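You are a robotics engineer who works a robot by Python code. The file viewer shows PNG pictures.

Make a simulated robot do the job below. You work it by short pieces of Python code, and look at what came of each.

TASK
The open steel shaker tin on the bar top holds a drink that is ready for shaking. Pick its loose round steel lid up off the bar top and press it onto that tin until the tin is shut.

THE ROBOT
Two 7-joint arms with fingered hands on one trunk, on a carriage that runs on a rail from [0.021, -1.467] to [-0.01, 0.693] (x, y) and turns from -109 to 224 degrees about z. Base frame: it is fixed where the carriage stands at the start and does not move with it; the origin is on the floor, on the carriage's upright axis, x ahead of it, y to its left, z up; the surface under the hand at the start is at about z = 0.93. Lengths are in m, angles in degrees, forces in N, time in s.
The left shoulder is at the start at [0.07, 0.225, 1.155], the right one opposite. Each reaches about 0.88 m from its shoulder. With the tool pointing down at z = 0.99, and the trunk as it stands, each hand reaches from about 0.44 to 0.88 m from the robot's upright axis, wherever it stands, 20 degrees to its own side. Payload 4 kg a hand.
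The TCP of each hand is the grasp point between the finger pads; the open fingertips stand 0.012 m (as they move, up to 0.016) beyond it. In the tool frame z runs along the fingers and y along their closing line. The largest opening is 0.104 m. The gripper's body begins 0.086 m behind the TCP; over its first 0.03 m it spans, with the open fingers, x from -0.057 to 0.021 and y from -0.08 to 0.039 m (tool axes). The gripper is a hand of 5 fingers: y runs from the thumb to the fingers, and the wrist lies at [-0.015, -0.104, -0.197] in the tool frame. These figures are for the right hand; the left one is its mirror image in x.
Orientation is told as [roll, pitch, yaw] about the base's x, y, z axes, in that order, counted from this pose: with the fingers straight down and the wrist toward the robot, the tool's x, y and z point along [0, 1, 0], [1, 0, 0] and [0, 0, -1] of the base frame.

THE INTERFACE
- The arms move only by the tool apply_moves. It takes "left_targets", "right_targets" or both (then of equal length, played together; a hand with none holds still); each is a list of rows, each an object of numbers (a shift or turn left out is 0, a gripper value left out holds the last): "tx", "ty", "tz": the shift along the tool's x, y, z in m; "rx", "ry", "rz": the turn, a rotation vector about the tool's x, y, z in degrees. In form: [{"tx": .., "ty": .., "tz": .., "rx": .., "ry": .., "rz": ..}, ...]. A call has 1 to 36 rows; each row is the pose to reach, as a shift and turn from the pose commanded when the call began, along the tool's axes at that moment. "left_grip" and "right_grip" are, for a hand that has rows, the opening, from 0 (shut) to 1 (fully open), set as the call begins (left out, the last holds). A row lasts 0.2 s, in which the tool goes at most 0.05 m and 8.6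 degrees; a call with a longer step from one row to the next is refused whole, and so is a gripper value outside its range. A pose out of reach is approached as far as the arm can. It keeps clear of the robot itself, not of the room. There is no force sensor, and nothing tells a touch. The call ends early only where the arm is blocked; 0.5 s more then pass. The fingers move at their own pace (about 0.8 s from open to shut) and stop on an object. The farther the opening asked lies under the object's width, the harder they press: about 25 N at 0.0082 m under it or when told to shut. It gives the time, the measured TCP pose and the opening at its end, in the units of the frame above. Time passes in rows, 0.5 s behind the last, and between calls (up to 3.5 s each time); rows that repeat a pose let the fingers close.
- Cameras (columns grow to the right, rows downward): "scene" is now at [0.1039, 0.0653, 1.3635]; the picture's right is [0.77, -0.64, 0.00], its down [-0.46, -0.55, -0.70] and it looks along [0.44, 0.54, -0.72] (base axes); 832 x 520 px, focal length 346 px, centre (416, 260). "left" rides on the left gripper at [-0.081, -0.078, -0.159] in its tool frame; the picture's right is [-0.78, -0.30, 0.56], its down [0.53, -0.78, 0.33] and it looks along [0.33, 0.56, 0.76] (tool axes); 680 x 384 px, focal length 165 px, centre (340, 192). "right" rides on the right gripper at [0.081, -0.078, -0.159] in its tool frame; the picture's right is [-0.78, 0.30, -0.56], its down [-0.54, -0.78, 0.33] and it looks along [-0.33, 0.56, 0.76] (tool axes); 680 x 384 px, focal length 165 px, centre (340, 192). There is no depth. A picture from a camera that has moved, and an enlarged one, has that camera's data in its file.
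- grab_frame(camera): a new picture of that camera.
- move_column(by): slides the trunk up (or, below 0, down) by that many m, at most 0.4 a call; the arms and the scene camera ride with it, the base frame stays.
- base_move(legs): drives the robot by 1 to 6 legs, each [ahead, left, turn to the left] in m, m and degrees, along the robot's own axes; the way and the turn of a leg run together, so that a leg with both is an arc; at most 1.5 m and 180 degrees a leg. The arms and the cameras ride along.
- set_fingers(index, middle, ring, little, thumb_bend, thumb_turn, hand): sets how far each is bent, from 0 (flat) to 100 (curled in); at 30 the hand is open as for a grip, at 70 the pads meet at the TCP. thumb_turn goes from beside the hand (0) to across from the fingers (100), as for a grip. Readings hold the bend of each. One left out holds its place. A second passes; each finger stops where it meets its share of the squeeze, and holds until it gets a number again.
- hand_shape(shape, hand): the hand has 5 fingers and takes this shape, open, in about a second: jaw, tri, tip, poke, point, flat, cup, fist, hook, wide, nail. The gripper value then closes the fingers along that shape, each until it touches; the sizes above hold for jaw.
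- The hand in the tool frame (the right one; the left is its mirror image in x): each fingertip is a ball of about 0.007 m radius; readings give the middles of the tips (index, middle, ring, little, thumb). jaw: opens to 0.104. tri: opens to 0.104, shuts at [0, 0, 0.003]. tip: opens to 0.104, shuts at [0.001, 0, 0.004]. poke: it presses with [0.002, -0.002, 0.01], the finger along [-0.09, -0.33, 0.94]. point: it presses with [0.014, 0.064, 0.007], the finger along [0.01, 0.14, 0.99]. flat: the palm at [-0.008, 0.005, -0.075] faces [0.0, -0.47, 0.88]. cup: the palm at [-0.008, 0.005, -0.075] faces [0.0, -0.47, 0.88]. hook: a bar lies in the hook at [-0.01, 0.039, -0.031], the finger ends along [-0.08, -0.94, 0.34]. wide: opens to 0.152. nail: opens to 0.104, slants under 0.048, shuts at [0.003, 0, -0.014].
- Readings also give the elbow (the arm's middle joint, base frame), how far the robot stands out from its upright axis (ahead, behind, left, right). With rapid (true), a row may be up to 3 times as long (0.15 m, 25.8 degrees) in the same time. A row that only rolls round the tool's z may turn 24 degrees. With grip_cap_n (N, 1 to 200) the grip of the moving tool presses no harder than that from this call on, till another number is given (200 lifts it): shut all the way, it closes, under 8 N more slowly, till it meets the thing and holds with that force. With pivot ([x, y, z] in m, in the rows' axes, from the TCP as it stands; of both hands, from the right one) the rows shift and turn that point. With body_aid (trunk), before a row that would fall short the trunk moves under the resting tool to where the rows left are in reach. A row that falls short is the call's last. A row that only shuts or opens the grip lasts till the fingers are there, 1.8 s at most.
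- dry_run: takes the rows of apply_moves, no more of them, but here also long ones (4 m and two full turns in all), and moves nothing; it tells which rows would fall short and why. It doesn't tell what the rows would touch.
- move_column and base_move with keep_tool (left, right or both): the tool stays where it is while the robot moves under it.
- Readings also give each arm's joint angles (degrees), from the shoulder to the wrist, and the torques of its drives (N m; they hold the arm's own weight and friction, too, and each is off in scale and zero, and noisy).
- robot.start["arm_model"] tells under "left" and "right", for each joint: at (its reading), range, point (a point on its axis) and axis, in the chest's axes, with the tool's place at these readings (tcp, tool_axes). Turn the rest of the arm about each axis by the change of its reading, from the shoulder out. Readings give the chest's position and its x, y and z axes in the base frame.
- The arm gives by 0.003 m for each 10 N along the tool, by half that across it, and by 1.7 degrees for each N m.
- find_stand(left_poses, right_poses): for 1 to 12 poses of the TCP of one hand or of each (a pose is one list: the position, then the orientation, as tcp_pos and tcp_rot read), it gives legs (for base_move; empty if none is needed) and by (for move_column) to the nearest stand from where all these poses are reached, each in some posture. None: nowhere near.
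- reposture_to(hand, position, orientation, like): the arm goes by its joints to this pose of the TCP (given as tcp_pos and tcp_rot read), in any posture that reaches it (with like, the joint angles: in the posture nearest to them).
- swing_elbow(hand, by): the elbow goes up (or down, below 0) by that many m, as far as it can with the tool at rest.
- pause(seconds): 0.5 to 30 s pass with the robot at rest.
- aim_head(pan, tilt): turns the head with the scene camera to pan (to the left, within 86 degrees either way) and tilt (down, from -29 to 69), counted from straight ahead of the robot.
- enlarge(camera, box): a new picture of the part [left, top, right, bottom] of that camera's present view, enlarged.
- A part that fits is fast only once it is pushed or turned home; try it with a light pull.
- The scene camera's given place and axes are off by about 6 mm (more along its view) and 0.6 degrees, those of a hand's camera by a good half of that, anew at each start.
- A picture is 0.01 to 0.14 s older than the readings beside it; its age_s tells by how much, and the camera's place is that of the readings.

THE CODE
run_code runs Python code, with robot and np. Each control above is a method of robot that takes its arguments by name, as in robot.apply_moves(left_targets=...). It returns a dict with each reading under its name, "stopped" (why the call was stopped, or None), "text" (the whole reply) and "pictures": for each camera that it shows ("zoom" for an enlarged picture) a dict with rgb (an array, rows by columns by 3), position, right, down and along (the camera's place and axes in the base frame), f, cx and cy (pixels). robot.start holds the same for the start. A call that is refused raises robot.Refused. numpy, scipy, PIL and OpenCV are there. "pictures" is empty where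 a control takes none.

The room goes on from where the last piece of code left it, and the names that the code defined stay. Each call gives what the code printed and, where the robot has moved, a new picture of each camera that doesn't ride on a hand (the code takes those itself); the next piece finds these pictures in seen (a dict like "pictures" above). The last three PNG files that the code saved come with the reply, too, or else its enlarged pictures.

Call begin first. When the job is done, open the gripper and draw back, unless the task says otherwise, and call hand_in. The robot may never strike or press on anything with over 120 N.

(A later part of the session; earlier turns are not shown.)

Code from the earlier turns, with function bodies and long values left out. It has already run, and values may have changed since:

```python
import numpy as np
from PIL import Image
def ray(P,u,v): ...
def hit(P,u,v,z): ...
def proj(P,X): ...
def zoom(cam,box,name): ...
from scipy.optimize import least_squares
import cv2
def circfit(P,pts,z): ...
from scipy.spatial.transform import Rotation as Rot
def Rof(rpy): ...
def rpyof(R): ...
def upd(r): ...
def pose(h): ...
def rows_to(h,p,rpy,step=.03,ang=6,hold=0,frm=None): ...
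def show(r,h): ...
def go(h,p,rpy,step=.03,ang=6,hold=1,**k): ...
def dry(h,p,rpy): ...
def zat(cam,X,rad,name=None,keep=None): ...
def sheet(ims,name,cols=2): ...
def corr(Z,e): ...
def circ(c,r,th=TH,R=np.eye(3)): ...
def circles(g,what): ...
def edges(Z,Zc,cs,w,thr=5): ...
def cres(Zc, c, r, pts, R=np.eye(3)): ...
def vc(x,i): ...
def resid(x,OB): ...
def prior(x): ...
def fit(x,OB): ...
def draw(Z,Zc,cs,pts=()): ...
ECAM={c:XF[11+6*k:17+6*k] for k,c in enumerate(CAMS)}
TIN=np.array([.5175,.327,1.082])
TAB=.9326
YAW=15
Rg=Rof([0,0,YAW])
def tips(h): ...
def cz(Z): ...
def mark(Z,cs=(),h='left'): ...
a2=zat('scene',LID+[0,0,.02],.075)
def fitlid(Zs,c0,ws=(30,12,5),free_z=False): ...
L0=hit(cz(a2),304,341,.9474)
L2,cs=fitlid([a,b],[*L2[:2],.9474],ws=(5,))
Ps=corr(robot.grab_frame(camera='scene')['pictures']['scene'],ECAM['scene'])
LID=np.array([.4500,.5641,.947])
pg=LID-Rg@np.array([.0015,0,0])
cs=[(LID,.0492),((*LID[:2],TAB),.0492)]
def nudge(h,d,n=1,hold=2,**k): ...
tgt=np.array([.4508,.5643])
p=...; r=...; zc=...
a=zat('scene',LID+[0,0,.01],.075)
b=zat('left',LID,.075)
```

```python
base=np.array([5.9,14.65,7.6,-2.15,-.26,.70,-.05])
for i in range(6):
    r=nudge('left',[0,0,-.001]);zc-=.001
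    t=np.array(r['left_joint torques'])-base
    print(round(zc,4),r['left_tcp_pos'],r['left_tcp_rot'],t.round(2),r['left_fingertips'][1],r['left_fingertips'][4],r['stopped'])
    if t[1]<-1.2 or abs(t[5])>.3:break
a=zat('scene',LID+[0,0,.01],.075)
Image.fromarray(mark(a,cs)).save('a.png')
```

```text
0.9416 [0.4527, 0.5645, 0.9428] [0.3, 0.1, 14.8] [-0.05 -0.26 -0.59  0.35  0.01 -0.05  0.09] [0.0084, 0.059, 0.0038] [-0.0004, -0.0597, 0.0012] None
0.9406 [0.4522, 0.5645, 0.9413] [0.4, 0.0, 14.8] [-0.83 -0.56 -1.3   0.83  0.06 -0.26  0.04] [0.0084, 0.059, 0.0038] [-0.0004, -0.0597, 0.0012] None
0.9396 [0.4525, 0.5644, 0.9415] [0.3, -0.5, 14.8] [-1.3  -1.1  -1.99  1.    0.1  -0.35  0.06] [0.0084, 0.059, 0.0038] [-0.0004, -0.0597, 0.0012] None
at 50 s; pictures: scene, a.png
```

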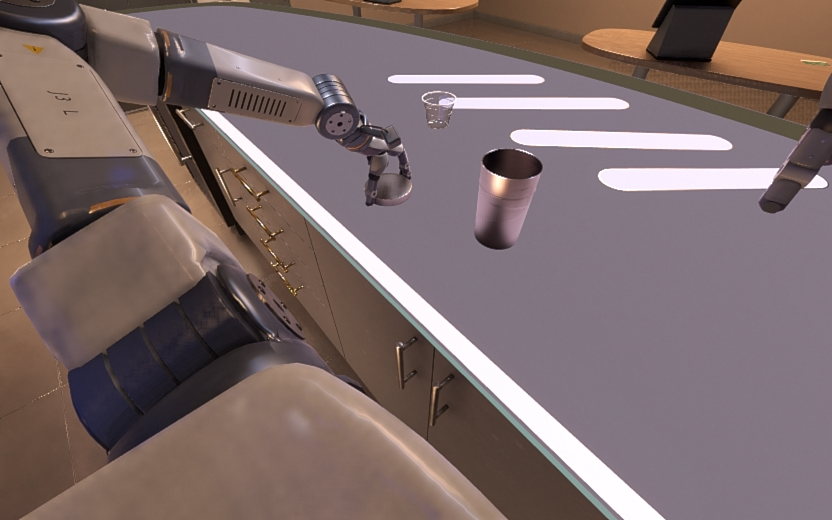

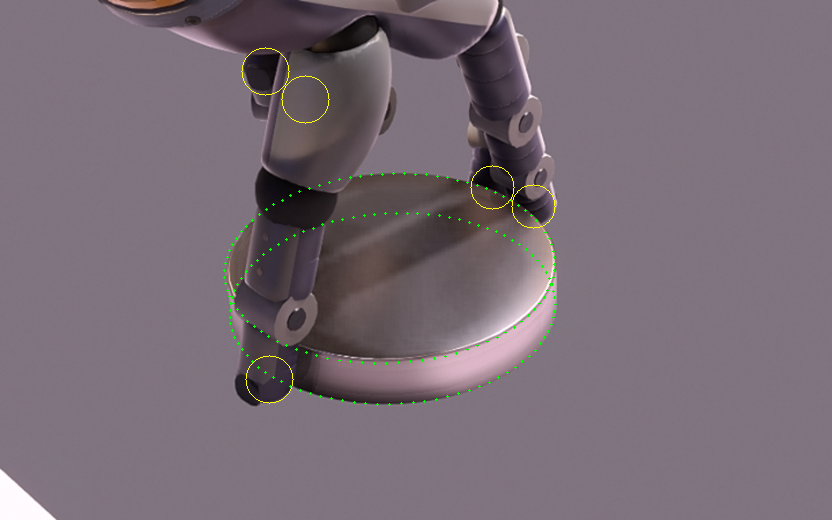

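```python
r=upd(robot.apply_moves(left_targets=[dict(tz=-.0026,ty=-.0012,rx=-.8)]*3));show(r,'left');print((np.array(r['left_joint torques'])-base).round(2))
r=upd(robot.apply_moves(left_targets=[{}]*8,left_grip=0.6,grip_cap_n=10));show(r,'left');print(r['left_fingertips'],r['left_bend'],(np.array(r['left_joint torques'])-base).round(2))
print(np.linalg.norm(tips('left')[:,:2]-LID[:2],axis=1),tips('left')[:,2])
a2=zat('scene',LID+[0,0,.01],.075);b=zat('left',LID,.075)
Image.fromarray(mark(a2,cs)).save('a.png');Image.fromarray(mark(b,cs)).save('b.png')
```

```text
left [0.4491, 0.5643, 0.941] [0.4, -0.7, 14.8] w 0.0983 j [15.1, 112.8, -38.8, 106.9, 84.1, -29.0, 33.5] el [0.0554, 0.5431, 1.2753] chest [0.0008, 0.0007, 1.1554] stop None
[-0.69 -0.49  0.34 -0.36  0.11 -0.13 -0.05]
left [0.4493, 0.5643, 0.9413] [0.4, -0.7, 14.8] w 0.09 j [15.2, 112.8, -38.8, 107.0, 84.0, -28.9, 33.5] el [0.0554, 0.5431, 1.2753] chest [0.0008, 0.0007, 1.1554] stop None
[[-0.0095, 0.0539, 0.0035], [0.0094, 0.0539, 0.0039], [0.0253, -0.0054, -0.0649], [0.0379, -0.0058, -0.0697], [0.0, -0.0531, 0.0017]] [34.0, 34.0, 100.0, 100.0, 39.0, 98.0] [ 0.08  0.34 -0.04  0.24  0.01 -0.09  0.08]
[0.05408544 0.05421015 0.02612447 0.03847959 0.05370233] [0.93839253 0.9381245  1.00630422 1.01118681 0.93895145]
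at 53 s; pictures: scene, a.png, b.png
```

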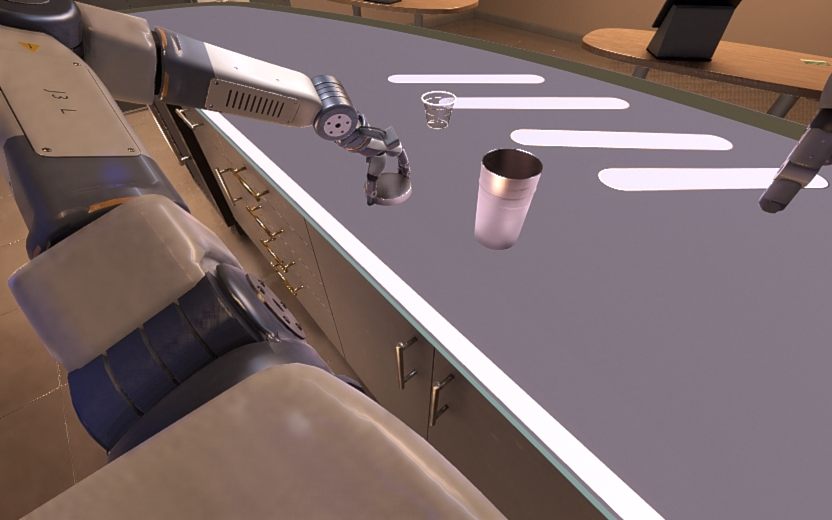

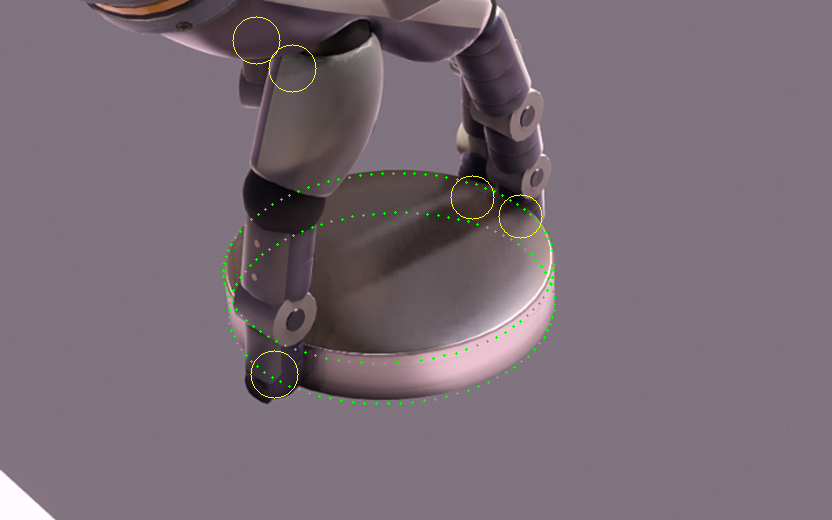

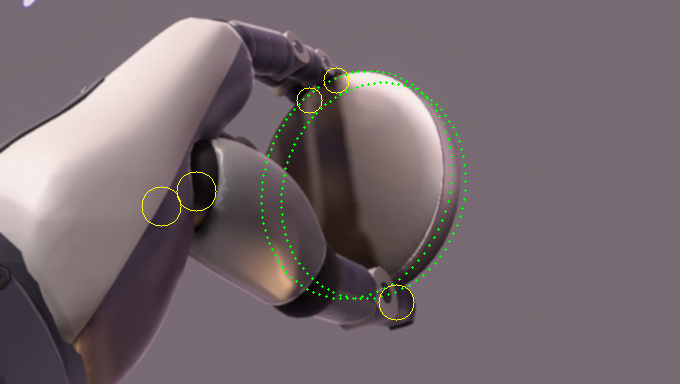

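```python
r=upd(robot.apply_moves(left_targets=[{'tz':-.002*i} for i in range(1,5)]+[{'tz':-.008}]*4));show(r,'left');print(r['left_fingertips'],r['left_bend'])
cs=[(LID+[0,0,.008],.0492),((LID[0],LID[1],TAB+.008),.0492)]
a2=zat('scene',LID+[0,0,.01],.075);b=zat('left',LID+[0,0,.01],.075)
Image.fromarray(mark(a2,cs)).save('a.png');Image.fromarray(mark(b,cs)).save('b.png')
```

```text
left [0.4495, 0.5652, 0.9494] [0.4, -0.7, 14.8] w 0.0901 j [15.7, 113.4, -38.4, 107.0, 85.7, -29.7, 32.3] el [0.0508, 0.5433, 1.2746] chest [0.0009, 0.0008, 1.1554] stop None
[[-0.0095, 0.0539, 0.0035], [0.0094, 0.0539, 0.0039], [0.0265, -0.0044, -0.0646], [0.037, -0.0052, -0.07], [0.0, -0.0531, 0.0017]] [34.0, 34.0, 100.0, 100.0, 39.0, 98.0]
at 54 s; pictures: scene, a.png, b.png
```

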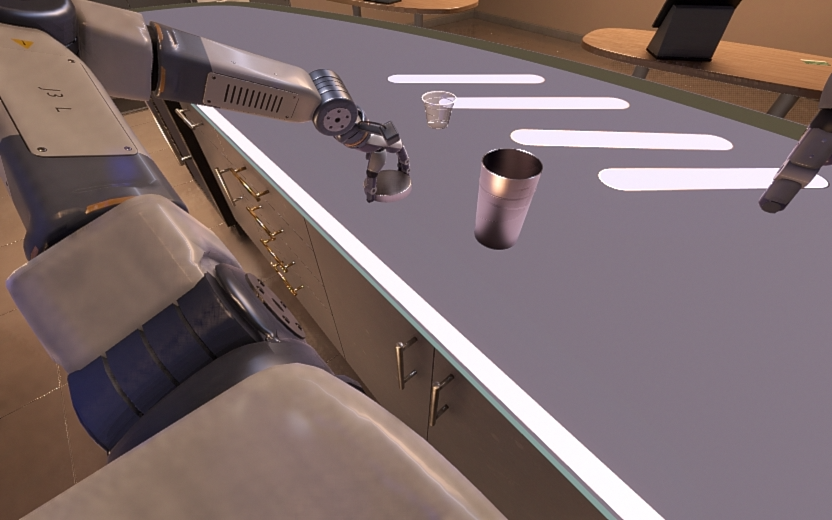

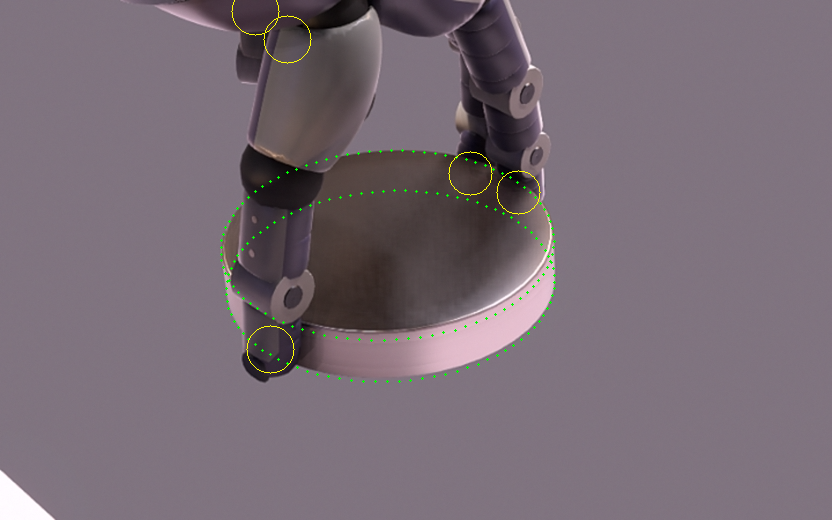

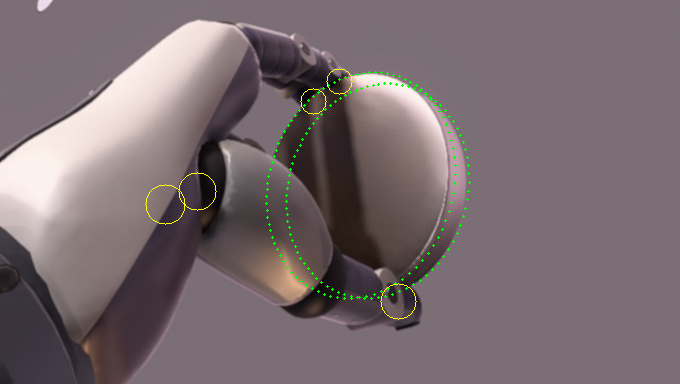

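```python
r=nudge('left',[0,0,.04],n=6);show(r,'left')
assert r['left_width']>.085
r=go('left',[.49,.50,1.13],[0.4,-.7,YAW],step=.012,hold=2)
assert r['left_width']>.085
r=go('left',[.51,.44,1.135],[0.4,-.7,YAW],step=.012,hold=3)
p,R=pose('left')
a=zat('scene',p,.07,'a.png');b=zat('left',p,.07,'b.png');c=zat('right',p,.07,'c.png')
```

```text
left [0.4494, 0.5645, 0.9885] [0.4, -0.7, 14.8] w 0.0903 j [18.8, 116.0, -36.2, 106.8, 92.9, -34.0, 26.9] el [0.0428, 0.538, 1.2937] chest [0.001, 0.0008, 1.1554] stop None
left [0.4908, 0.5014, 1.1315] [0.4, -0.7, 14.9] w 0.0926 j [8.0, 122.4, -5.6, 102.7, 104.5, -52.4, 29.0] el [0.0646, 0.5116, 1.3348] chest [0.0009, 0.001, 1.1555] stop None
left [0.5091, 0.4374, 1.1348] [0.4, -0.6, 14.8] w 0.0926 j [-0.3, 128.8, 2.2, 106.8, 104.4, -49.6, 39.7] el [0.0935, 0.4882, 1.3709] chest [0.0009, 0.0004, 1.156] stop None
at 62 s; pictures: scene, a.png, b.png, c.png
```

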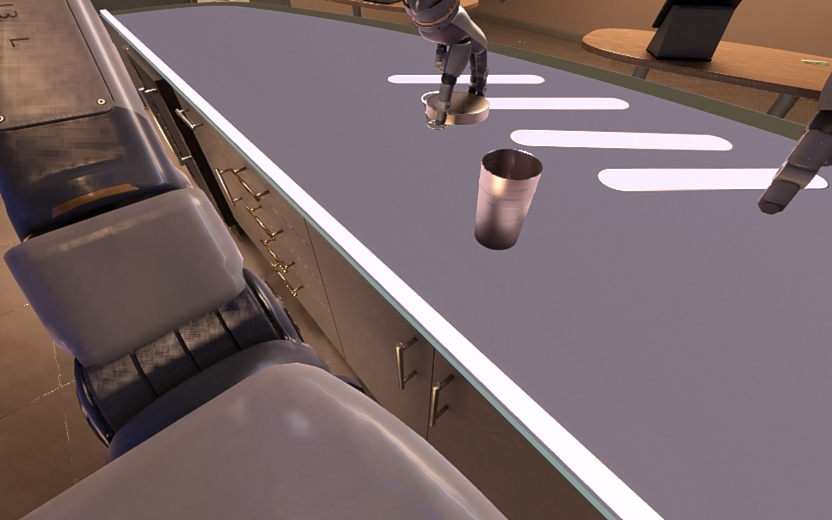

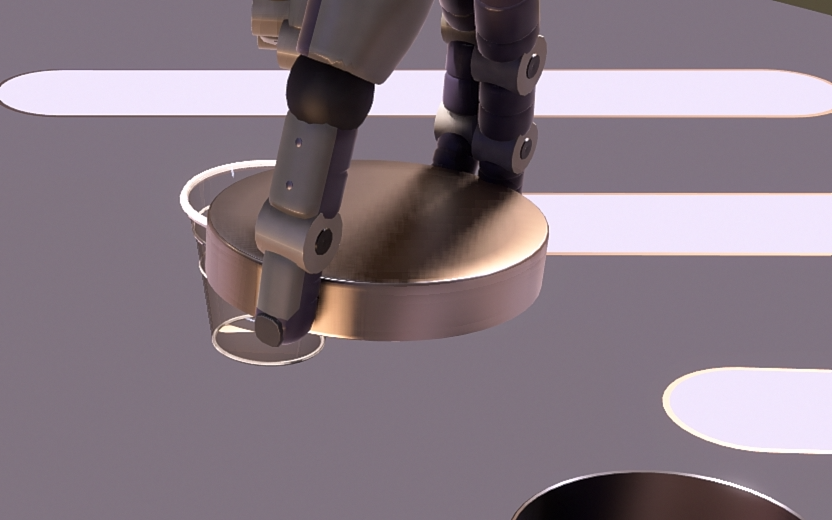

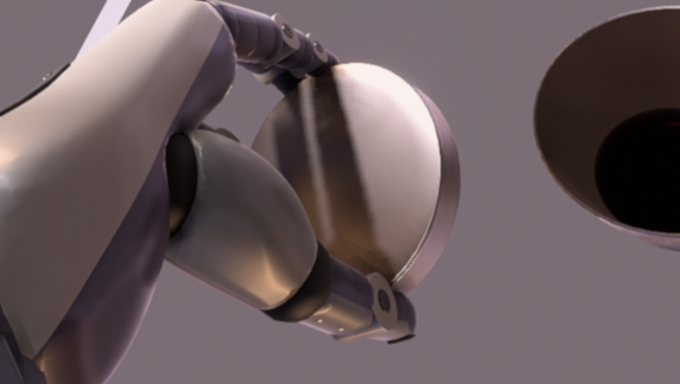

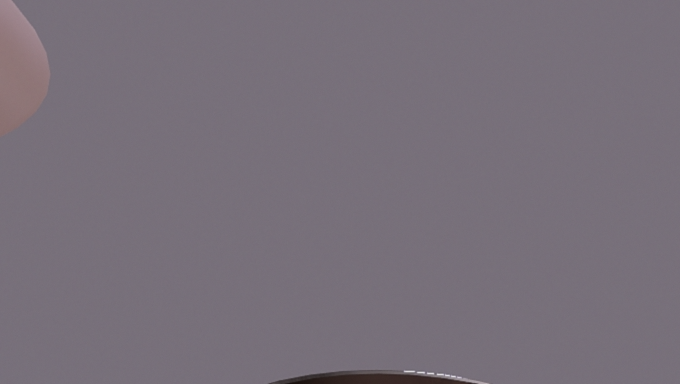

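```python
for p_,o_ in(([.66,.17,1.12],[0,-60,70]),([.66,.16,1.12],[0,-55,55]),([.62,.12,1.12],[0,-45,60])):
    dry('right',p_,o_)
    Rr=Rof(o_);cam=np.array(p_)+Rr@[.081,-.078,-.159]
    Pc=dict(position=cam,right=Rr@[-.78,.30,-.56],down=Rr@[-.54,-.78,.33],along=Rr@[-.33,.56,.76],f=165,cx=340,cy=192)
    print(cam,'wrist',np.array(p_)+Rr@[-.015,-.104,-.197],proj(Pc,TIN),proj(Pc,TIN-[0,0,.15]))
```

```text
every row is in reach
right fingertips at the last pose, as now bent (base frame): [[0.665, 0.203, 1.17], [0.681, 0.198, 1.17], [0.696, 0.189, 1.172], [0.704, 0.168, 1.18], [0.65, 0.145, 1.069]]
[0.52345061 0.03166179 1.13195002] wrist [ 0.59795931 -0.04431246  1.12843336] [186.83669216 158.48189715] [108.87038286 258.70622474]
every row is in reach
right fingertips at the last pose, as now bent (base frame): [[0.675, 0.194, 1.167], [0.69, 0.185, 1.167], [0.702, 0.173, 1.17], [0.705, 0.15, 1.179], [0.641, 0.135, 1.072]]
[0.49328191 0.06312108 1.14730479] wrist [ 0.5455126  -0.02965665  1.14780275] [143.06608996 136.75083179] [ 55.94638193 257.06812163]
every row is in reach
right fingertips at the last pose, as now bent (base frame): [[0.636, 0.161, 1.16], [0.652, 0.154, 1.16], [0.665, 0.143, 1.163], [0.67, 0.123, 1.175], [0.6, 0.086, 1.078]]
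[0.46605979 0.01536773 1.17727565] wrist [ 0.52657081 -0.0718241   1.18576093] [209.9976426  140.17242772] [165.11265211 215.11614955]
at 62 s; pictures: scene
```

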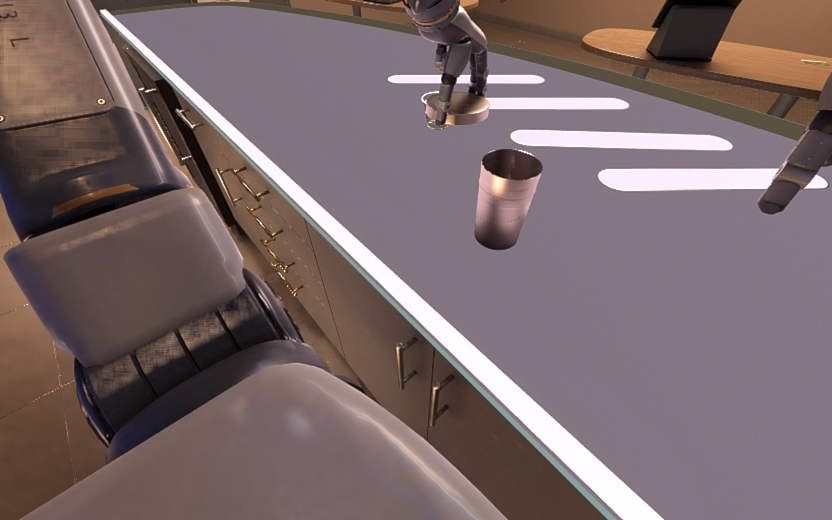

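```python
r=go('right',[.64,.11,1.2],[0,-60,70],step=.02,ang=5)
r=go('right',[.665,.17,1.095],[0,-60,70],step=.015,ang=5,hold=3)
show(r,'left')
F=robot.grab_frame(camera='right')['pictures']['right'];Image.fromarray(F['rgb']).save('a.png');print(F['position'])
p,R=pose('left')
c=zat('right',(p+TIN)/2,.09,'c.png')
```

```text
right [0.6401, 0.1104, 1.201] [-0.5, -59.9, 70.6] w 0.1035 j [111.5, 23.2, -114.3, 81.8, -112.7, -25.8, -136.1] el [0.3692, -0.3423, 1.269] chest [0.0002, 0.0008, 1.1574] stop None
right [0.6652, 0.1722, 1.0946] [0.6, -60.1, 69.7] w 0.1035 j [97.3, 12.2, -112.3, 69.1, -111.7, -28.9, -144.9] el [0.4051, -0.2761, 1.1899] chest [-0.0002, -0.0001, 1.1551] stop None
left [0.509, 0.4374, 1.1348] [0.4, -0.7, 14.8] w 0.092 j [-0.3, 128.9, 2.3, 106.7, 104.6, -49.8, 39.5] el [0.0916, 0.4894, 1.3694] chest [-0.0002, -0.0001, 1.1551] stop None
[0.5292 0.0336 1.1075]
at 68 s; pictures: scene, a.png, c.png
```

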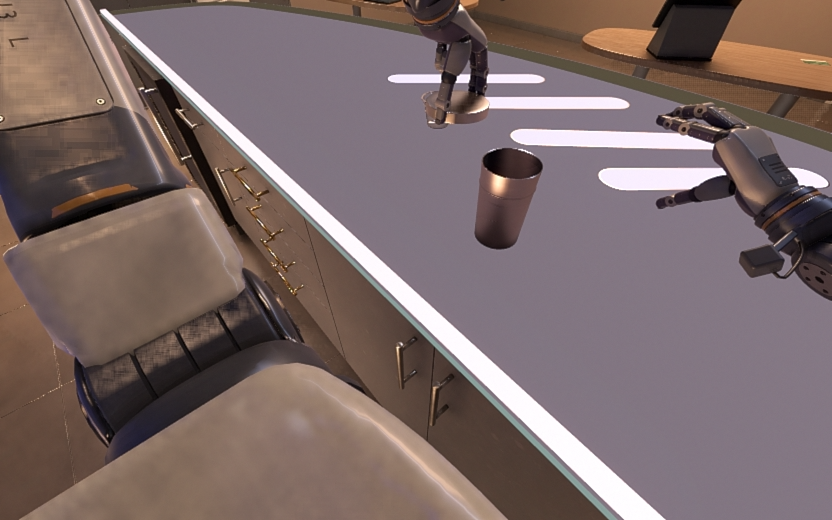

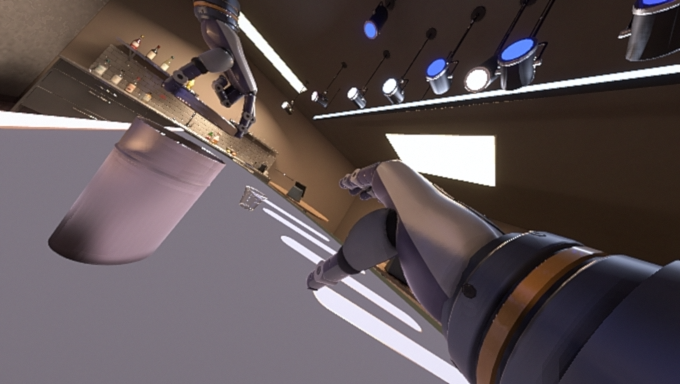

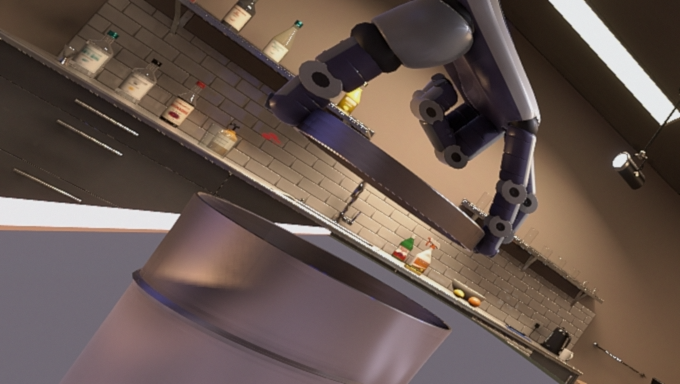

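```python
def rect(Z,X,half=.07,W=900,H=640):
    Zc=cz(Z);al=np.array(X)-Zc['position'];D=np.linalg.norm(al);al/=D
    ri=np.cross(al,[0,0,1.]);ri/=np.linalg.norm(ri);dn=np.cross(al,ri);f=W/2*D/half
    u,v=np.meshgrid(np.arange(W)+.5,np.arange(H)+.5)
    pts=Zc['position']+al+((u-W/2)/f)[...,None]*ri+((v-H/2)/f)[...,None]*dn
    m=(proj(Zc,pts)-.5).astype(np.float32)
    im=cv2.remap(Z['rgb'],m[...,0],m[...,1],cv2.INTER_CUBIC)
    return dict(rgb=im,position=Zc['position'],right=ri,down=dn,along=al,f=f,cx=W/2,cy=H/2)
def look(cam,X,half=.07,rad=None,gam=1.):
    V=rect(zat(cam,X,rad or half*.85),X,half)
    if gam!=1:V['rgb']=(255*(V['rgb']/255.)**gam).astype(np.uint8)
    return V
r=go('left',[.5175,.327,1.125],[0.4,-.7,YAW],step=.012,hold=3)
X=TIN+[0,0,.02]
VS=look('scene',X);VR=look('right',X,gam=.7);VL=look('left',X)
for V,n in((VS,'a'),(VR,'b'),(VL,'c')):Image.fromarray(draw(V,V,[(TIN,.0455)])).save(n+'.png')
```

```text
left [0.5173, 0.3294, 1.1241] [0.3, -0.6, 15.3] w 0.092 j [-11.4, 133.9, 19.0, 114.8, 97.0, -53.3, 62.0] el [0.1375, 0.466, 1.3875] chest [-0.0001, -0.0001, 1.1555] stop None
at 71 s; pictures: scene, a.png, b.png, c.png
```

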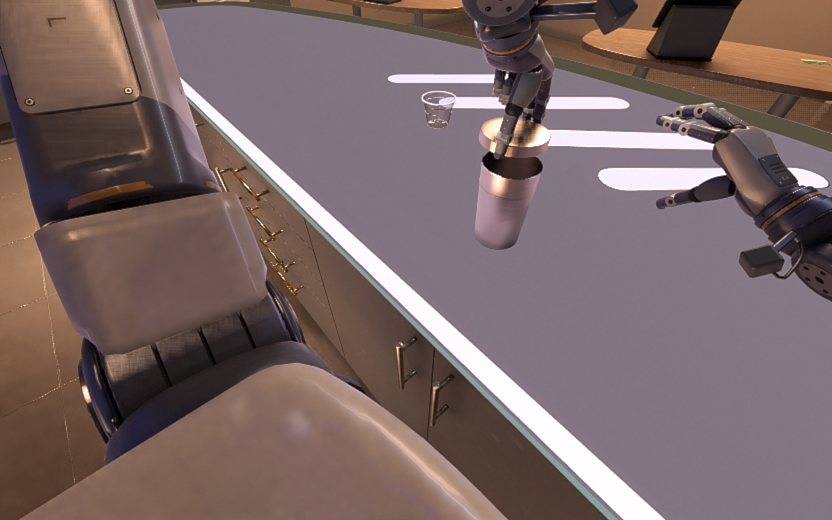

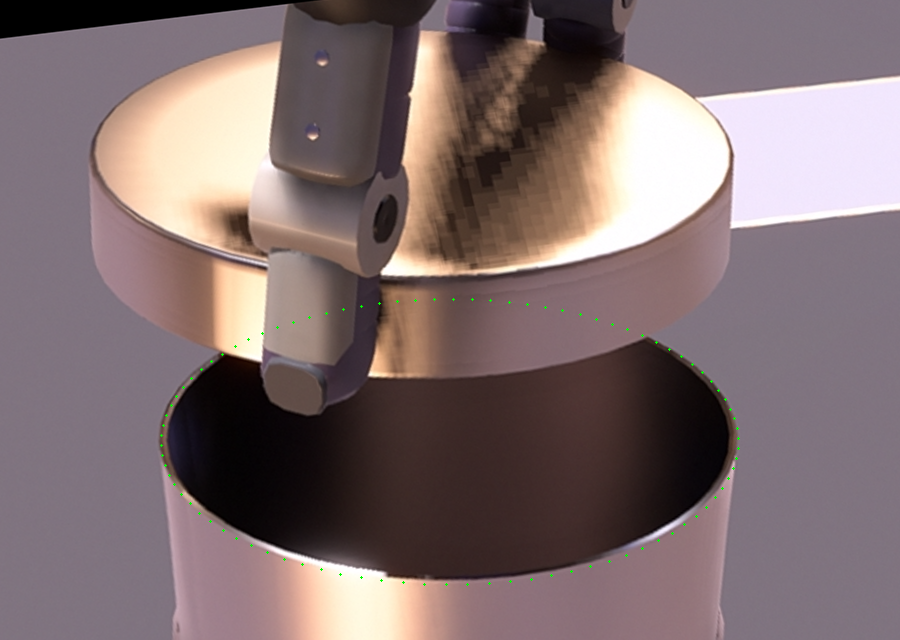

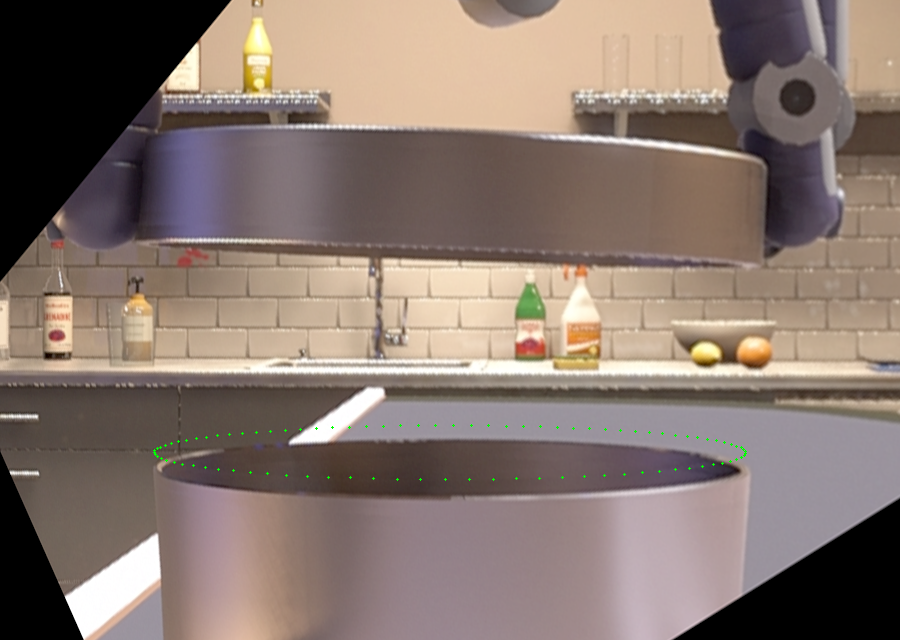

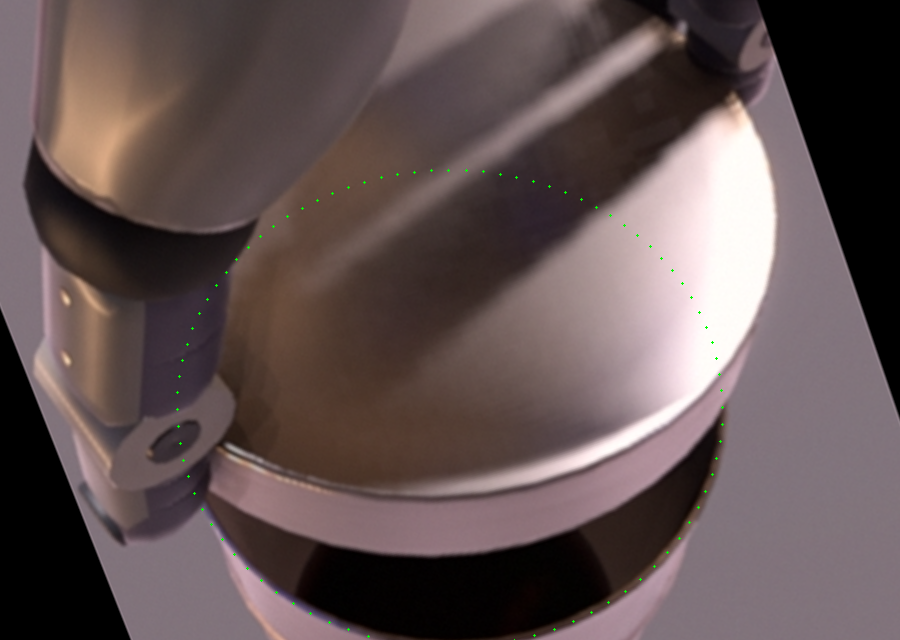

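```python
HL=.0152;RL=.0492;RT=.0455
def lidcs(q):
    R=Rot.from_rotvec([q[3],q[4],0]).as_matrix()
    return [(q[:3]+R[:,2]*HL,RL,R),(q[:3],RL,R)]
def shiftV(V,s):return dict(V,cx=V['cx']+s[0],cy=V['cy']+s[1])
def fitpose(obs,q0,sig=None):
    def f(y):
        o=[]
        for i,(V,top,bot,rim) in enumerate(obs):
            W=shiftV(V,y[5+2*i:7+2*i]*1000);cs=lidcs(y[:5])
            for pts,c in((top,cs[0]),(bot,cs[1]),(rim,(TIN,RT,np.eye(3)))):
                if len(pts):o.append(cres(W,c[0],c[1],np.array(pts,float),c[2]))
        return np.r_[np.concatenate(o),y[5:]*1000/15]
    s=least_squares(f,np.r_[q0,np.zeros(2*len(obs))],loss='soft_l1',f_scale=2,x_scale=.001)
    print('off mm',((s.x[:3]-TIN)*1000).round(1),'tilt',np.degrees(s.x[3:5]).round(2),'shifts',(s.x[5:]*1000).round(1),'res',np.abs(s.fun).mean().round(2))
    return s.x
obs=[(VS,[(90,160),(734,160),(450,278),(200,254),(600,257),(160,83),(270,41),(440,30),(660,76)],[(93,252),(730,262),(420,378),(230,355),(640,335)],[(160,435),(738,440),(450,582),(222,354),(648,337)]),
(VR,[(150,135),(350,126),(600,138),(767,163)],[(140,243),(350,244),(600,255),(763,266)],[(156,467),(749,467),(450,496),(450,440)]),
(VL,[(776,225),(755,128),(440,497),(300,480),(600,463)],[(440,556),(300,538),(600,518)],[(725,430),(660,562),(260,577),(560,630)])]
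y=fitpose(obs,np.array([.5175,.332,1.116,0,.035]))
y=fitpose(obs[:2],y[:5]);y=fitpose(obs,y[:5])
for i,(o,n) in enumerate(zip(obs,'abc')):
    V=shiftV(o[0],y[5+2*i:7+2*i]*1000);Image.fromarray(draw(V,V,lidcs(y[:5])+[(TIN,RT)])).save(n+'.png')
```

```text
off mm [-1.   6.1 32.6] tilt [-0.92  2.21] shifts [-1.1 -3.9  3.2 16.   2.   2.3] res 1.62
off mm [-0.1  6.7 32.3] tilt [-1.02  2.11] shifts [-0.7 -2.6  2.1 15.7] res 1.37
off mm [-0.9  6.1 32.4] tilt [-1.11  2.07] shifts [-1.1 -4.4  3.1 16.3  1.9  2.5] res 1.64
at 71 s; pictures: a.png, b.png, c.png
```

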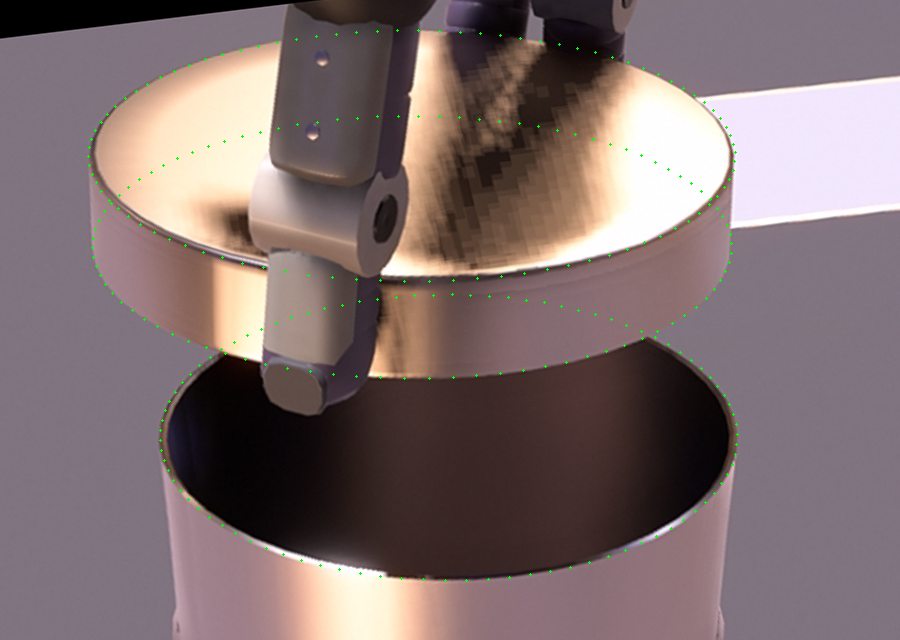

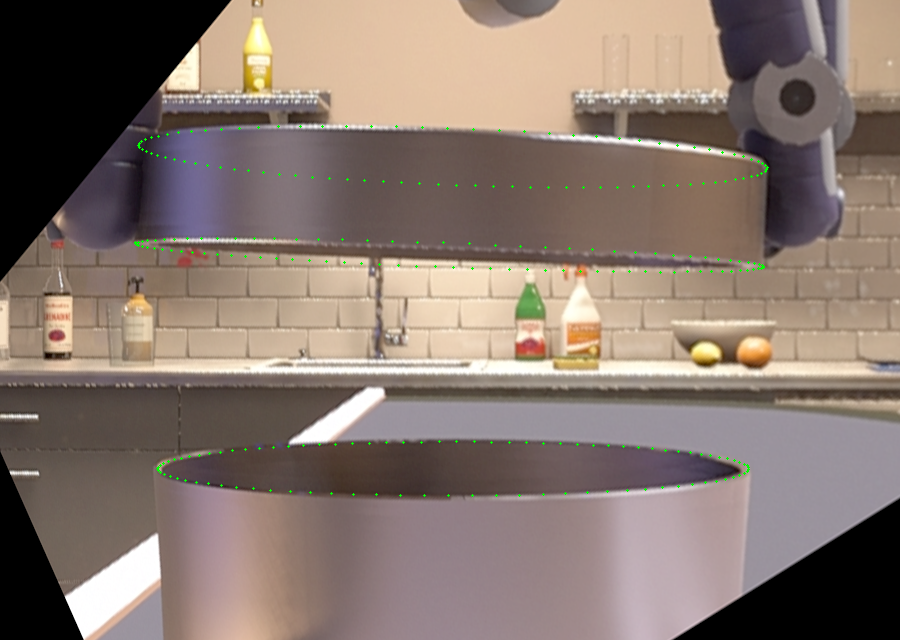

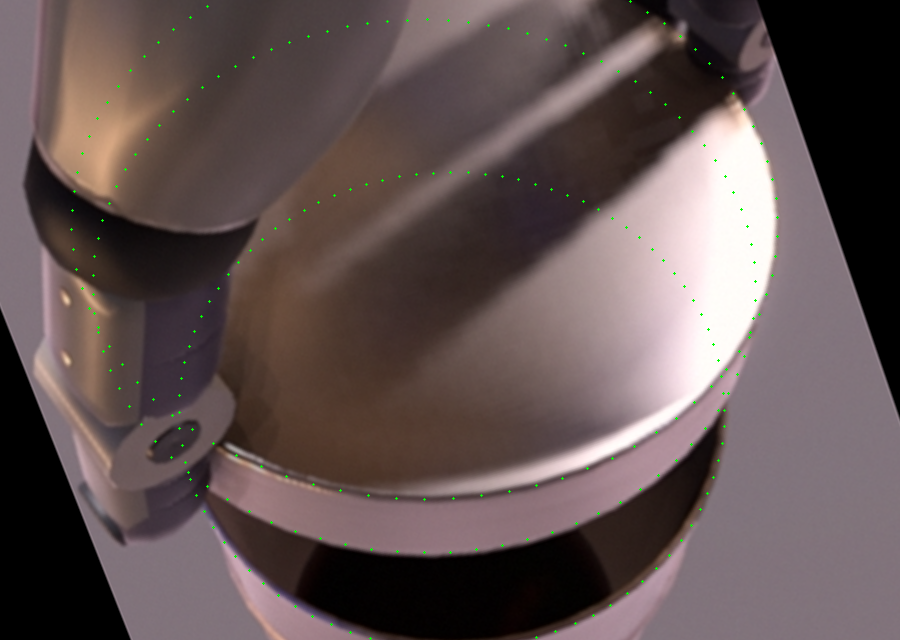

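```python
def adjust(h,d,rv,c,n=4,hold=3):
    p,R=pose(h);dR=Rot.from_rotvec(np.radians(rv))
    dp=np.array(d)+(dR.apply(p-c)-(p-c));t=R.T@dp;w=R.T@np.array(rv,float)
    rows=[dict(zip(('tx','ty','tz','rx','ry','rz'),map(float,np.r_[t,w]*i/n))) for i in range(1,n+1)]
    r=upd(robot.apply_moves(**{h+'_targets':rows+[rows[-1]]*hold}));show(r,h);return r
r=adjust('left',[.0003,-.0064,-.024],[.9,-2.1,0],y[:3],n=6)
X=TIN+[0,0,.008]
def three():
    global VS,VR,VL
    VS=look('scene',X);VR=look('right',X,gam=.7);VL=look('left',X)
    for V,n in((VS,'a'),(VR,'b'),(VL,'c')):Image.fromarray(V['rgb']).save(n+'.png')
three();print(r['left_joint torques'],r['left_fingertips'])
```

```text
left [0.5184, 0.3222, 1.1009] [0.5, -2.7, 15.4] w 0.0913 j [-12.8, 134.7, 17.5, 118.6, 89.8, -50.0, 69.7] el [0.1405, 0.4612, 1.3887] chest [-0.0001, 0.0, 1.1555] stop None
[9.98, 7.49, 6.14, -5.31, -0.62, 0.34, -0.07] [[-0.0092, 0.0534, 0.0044], [0.0094, 0.0539, 0.0039], [0.0251, -0.0042, -0.0651], [0.037, -0.0052, -0.07], [0.001, -0.0539, 0.003]]
at 73 s; pictures: scene, a.png, b.png, c.png
```

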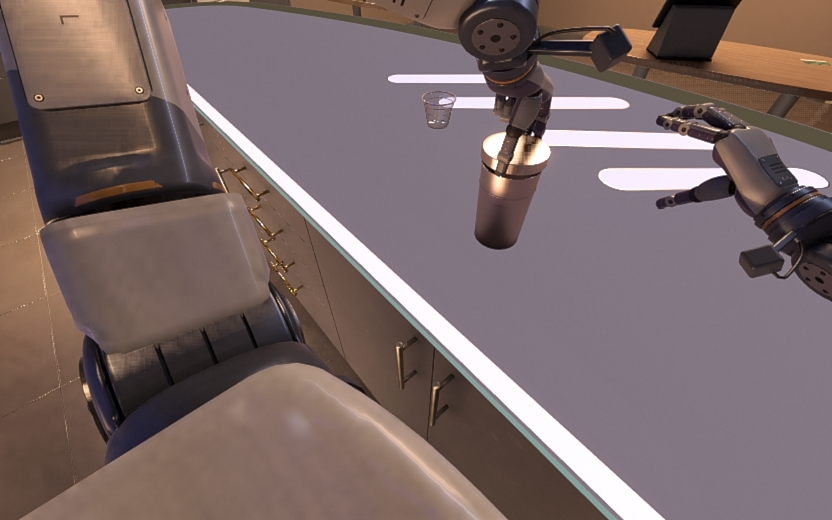

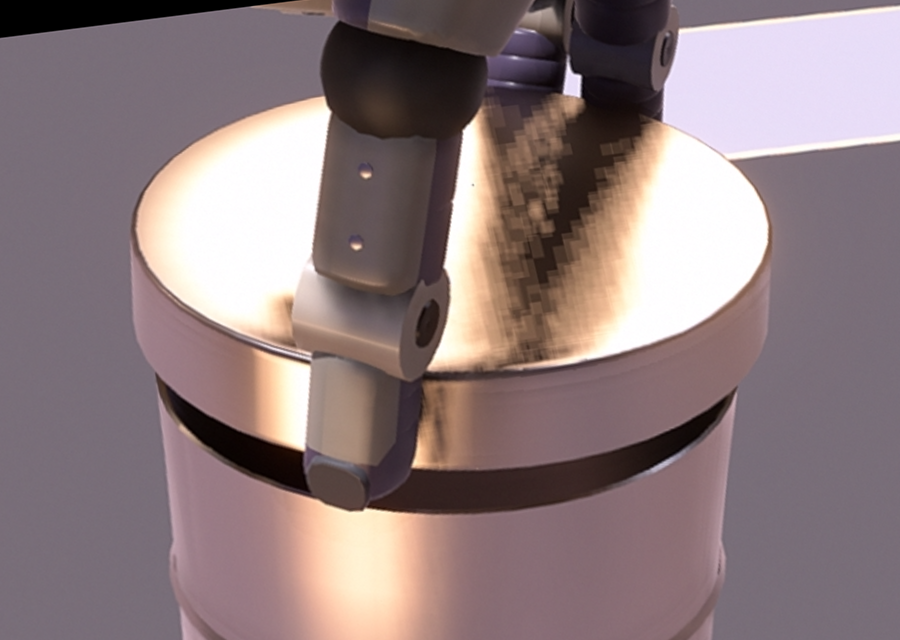

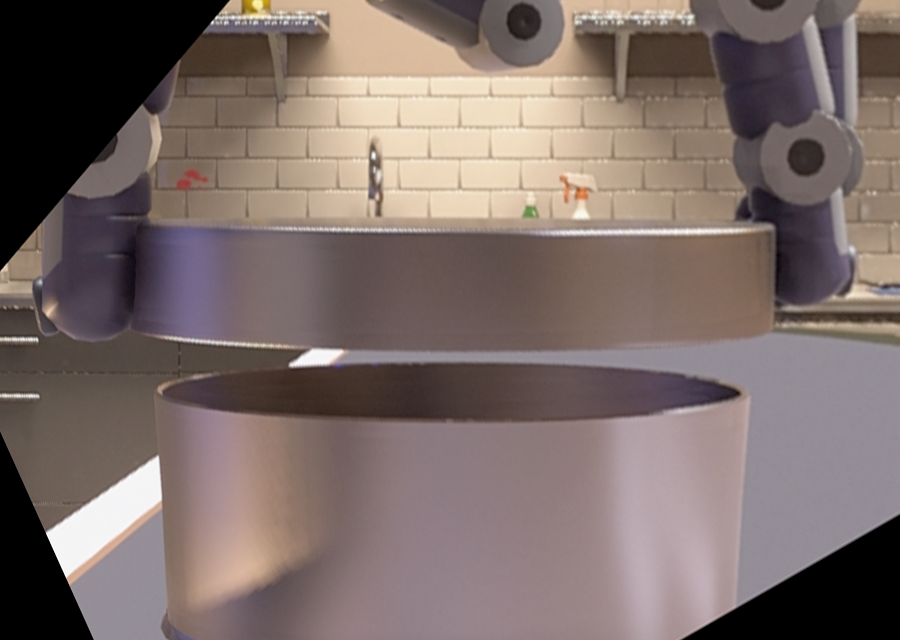

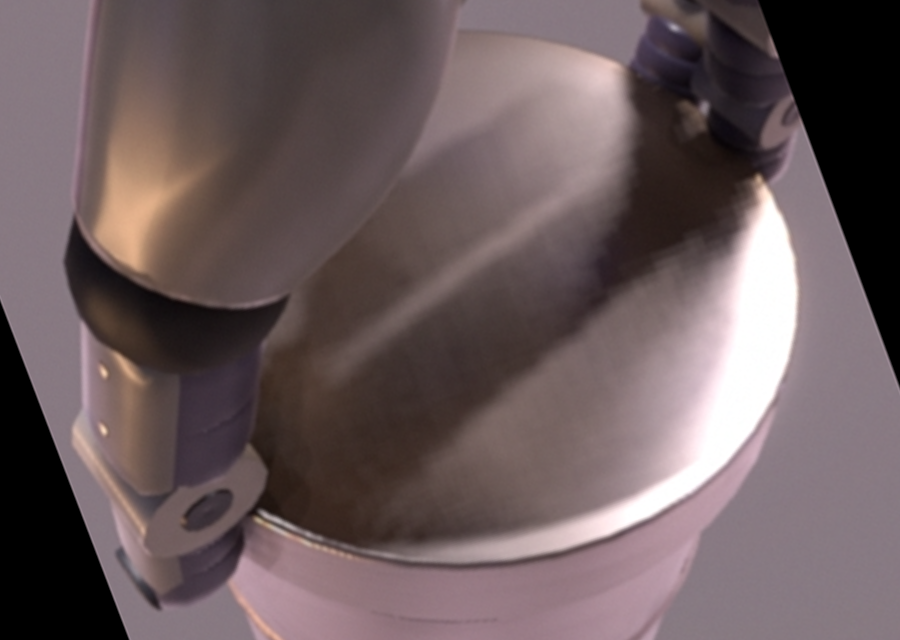

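```python
AM=robot.start['arm_model']['left']
def jac(r,h='left'):
    m=robot.start['arm_model'][h];q=np.radians(np.array(r[h+'_joint angles'])-m['at'])
    R=np.eye(3);t=np.zeros(3);A=[];Pn=[]
    for a,p,d in zip(m['axis'],m['point'],q):
        a=np.array(a);p=np.array(p);A.append(R@a);Pn.append(R@p+t)
        Q=Rot.from_rotvec(a/np.linalg.norm(a)*d).as_matrix();t=R@(p-Q@p)+t;R=R@Q
    e=R@m['tcp']+t
    return np.array([np.cross(a,e-p) for a,p in zip(A,Pn)])
def force(r,t0):
    w=1/np.array([.5,.5,.3,.25,.06,.06,.06])
    return -np.linalg.lstsq(jac(r)*w[:,None],(np.array(r['left_joint torques'])-t0)*w,rcond=None)[0]
r=nudge('left',[0,.0006,-.005],n=2);t0=np.array(r['left_joint torques'])
r=nudge('left',[0,0,-.002]);t0=(t0+r['left_joint torques'])/2;show(r,'left')
dz=.007
for i in range(7):
    r=nudge('left',[0,0,-.002]);dz+=.002;F=force(r,t0)
    print(round(dz,4),r['left_tcp_pos'],r['left_tcp_rot'],r['left_width'],F.round(1),r['stopped'])
    if F[2]>4:break
three()
```

```text
left [0.5186, 0.3233, 1.0937] [0.5, -2.8, 15.4] w 0.091 j [-13.4, 134.4, 17.0, 119.1, 88.4, -49.4, 70.7] el [0.1468, 0.4622, 1.3857] chest [-0.0002, -0.0001, 1.1555] stop None
0.009 [0.5189, 0.3218, 1.0932] [0.5, -2.8, 15.4] 0.0908 [-0.5 -0.2  0.4] None
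0.011 [0.5186, 0.3223, 1.0898] [0.5, -2.7, 15.4] 0.0908 [-0.5  0.2  0.3] None
0.013 [0.5176, 0.3224, 1.0895] [0.5, -2.8, 15.4] 0.0908 [-0.7 -0.   0.8] None
0.015 [0.5189, 0.3227, 1.0871] [0.5, -2.8, 15.4] 0.0908 [ 0.3  0.2 -0.1] None
0.017 [0.5199, 0.3233, 1.0853] [0.5, -2.8, 15.4] 0.0908 [0.1 0.1 0. ] None
0.019 [0.5183, 0.3229, 1.0828] [0.5, -2.7, 15.4] 0.0908 [ 0.5 -0.1 -0.7] None
0.021 [0.5188, 0.3238, 1.0802] [0.5, -2.8, 15.3] 0.0908 [ 0.1 -0.1 -0. ] None
at 80 s; pictures: scene, a.png, b.png, c.png
```

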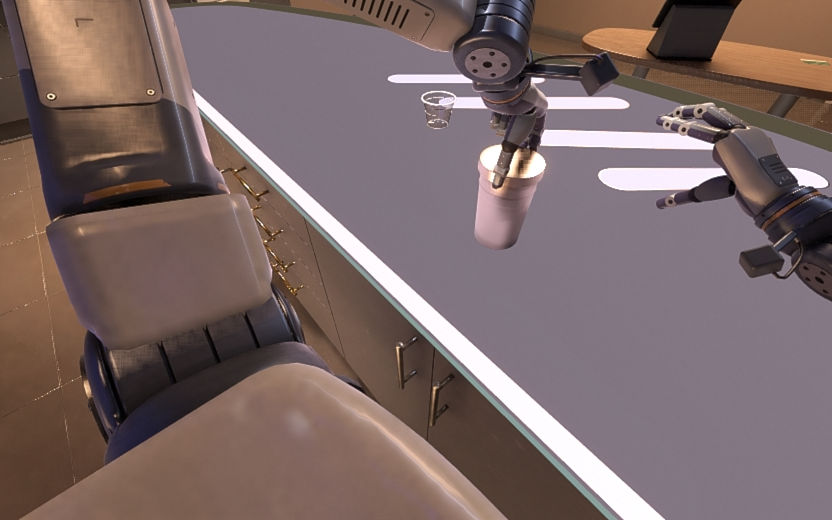

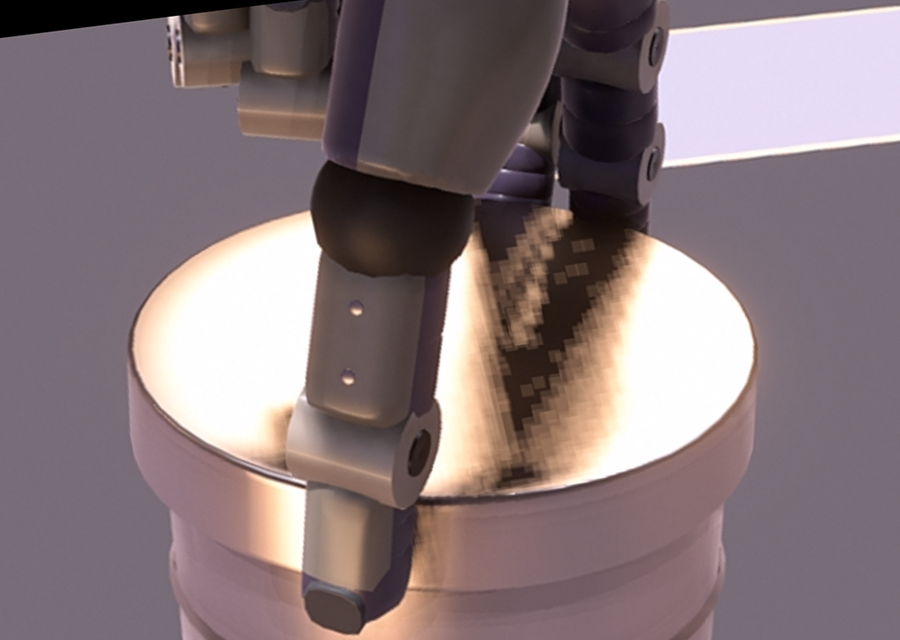

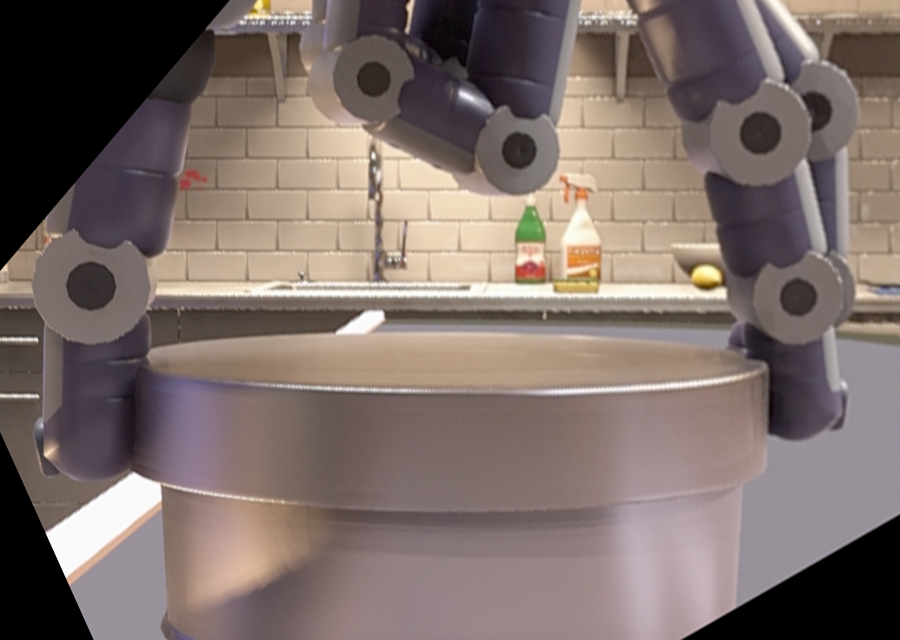

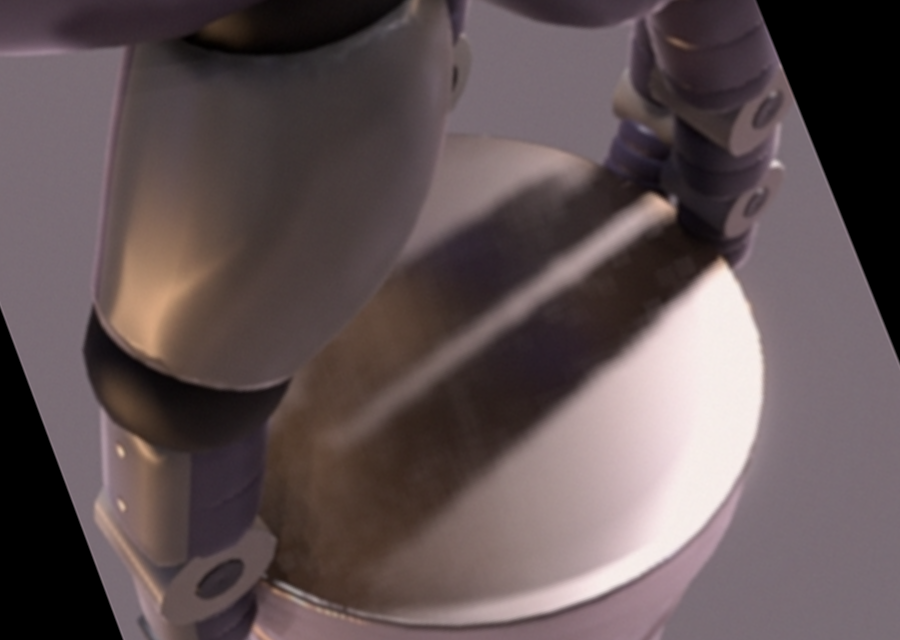

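```python
r=nudge('left',[0.0002,-.0006,0])
for i in range(8):
    r=nudge('left',[0,0,-.001]);dz+=.001;F=force(r,t0)
    print(round(dz,4),r['left_tcp_pos'],r['left_tcp_rot'],r['left_width'],F.round(1),r['stopped'])
    if F[2]>5:break
three()
```

```text
0.022 [0.5187, 0.3234, 1.0805] [0.5, -2.8, 15.4] 0.0908 [-0.3  0.1  0.1] None
0.023 [0.5199, 0.3239, 1.0783] [0.5, -2.8, 15.4] 0.0908 [ 0.5 -0.   0.5] None
0.024 [0.5198, 0.3238, 1.0783] [0.6, -2.9, 15.4] 0.0917 [0.2 0.1 2.5] None
0.025 [0.5197, 0.3238, 1.078] [0.5, -3.0, 15.4] 0.0917 [1.  0.8 3.9] None
0.026 [0.5195, 0.3229, 1.0784] [0.5, -3.1, 15.4] 0.0916 [1.7 1.1 5.5] None
at 84 s; pictures: scene, a.png, b.png, c.png
```

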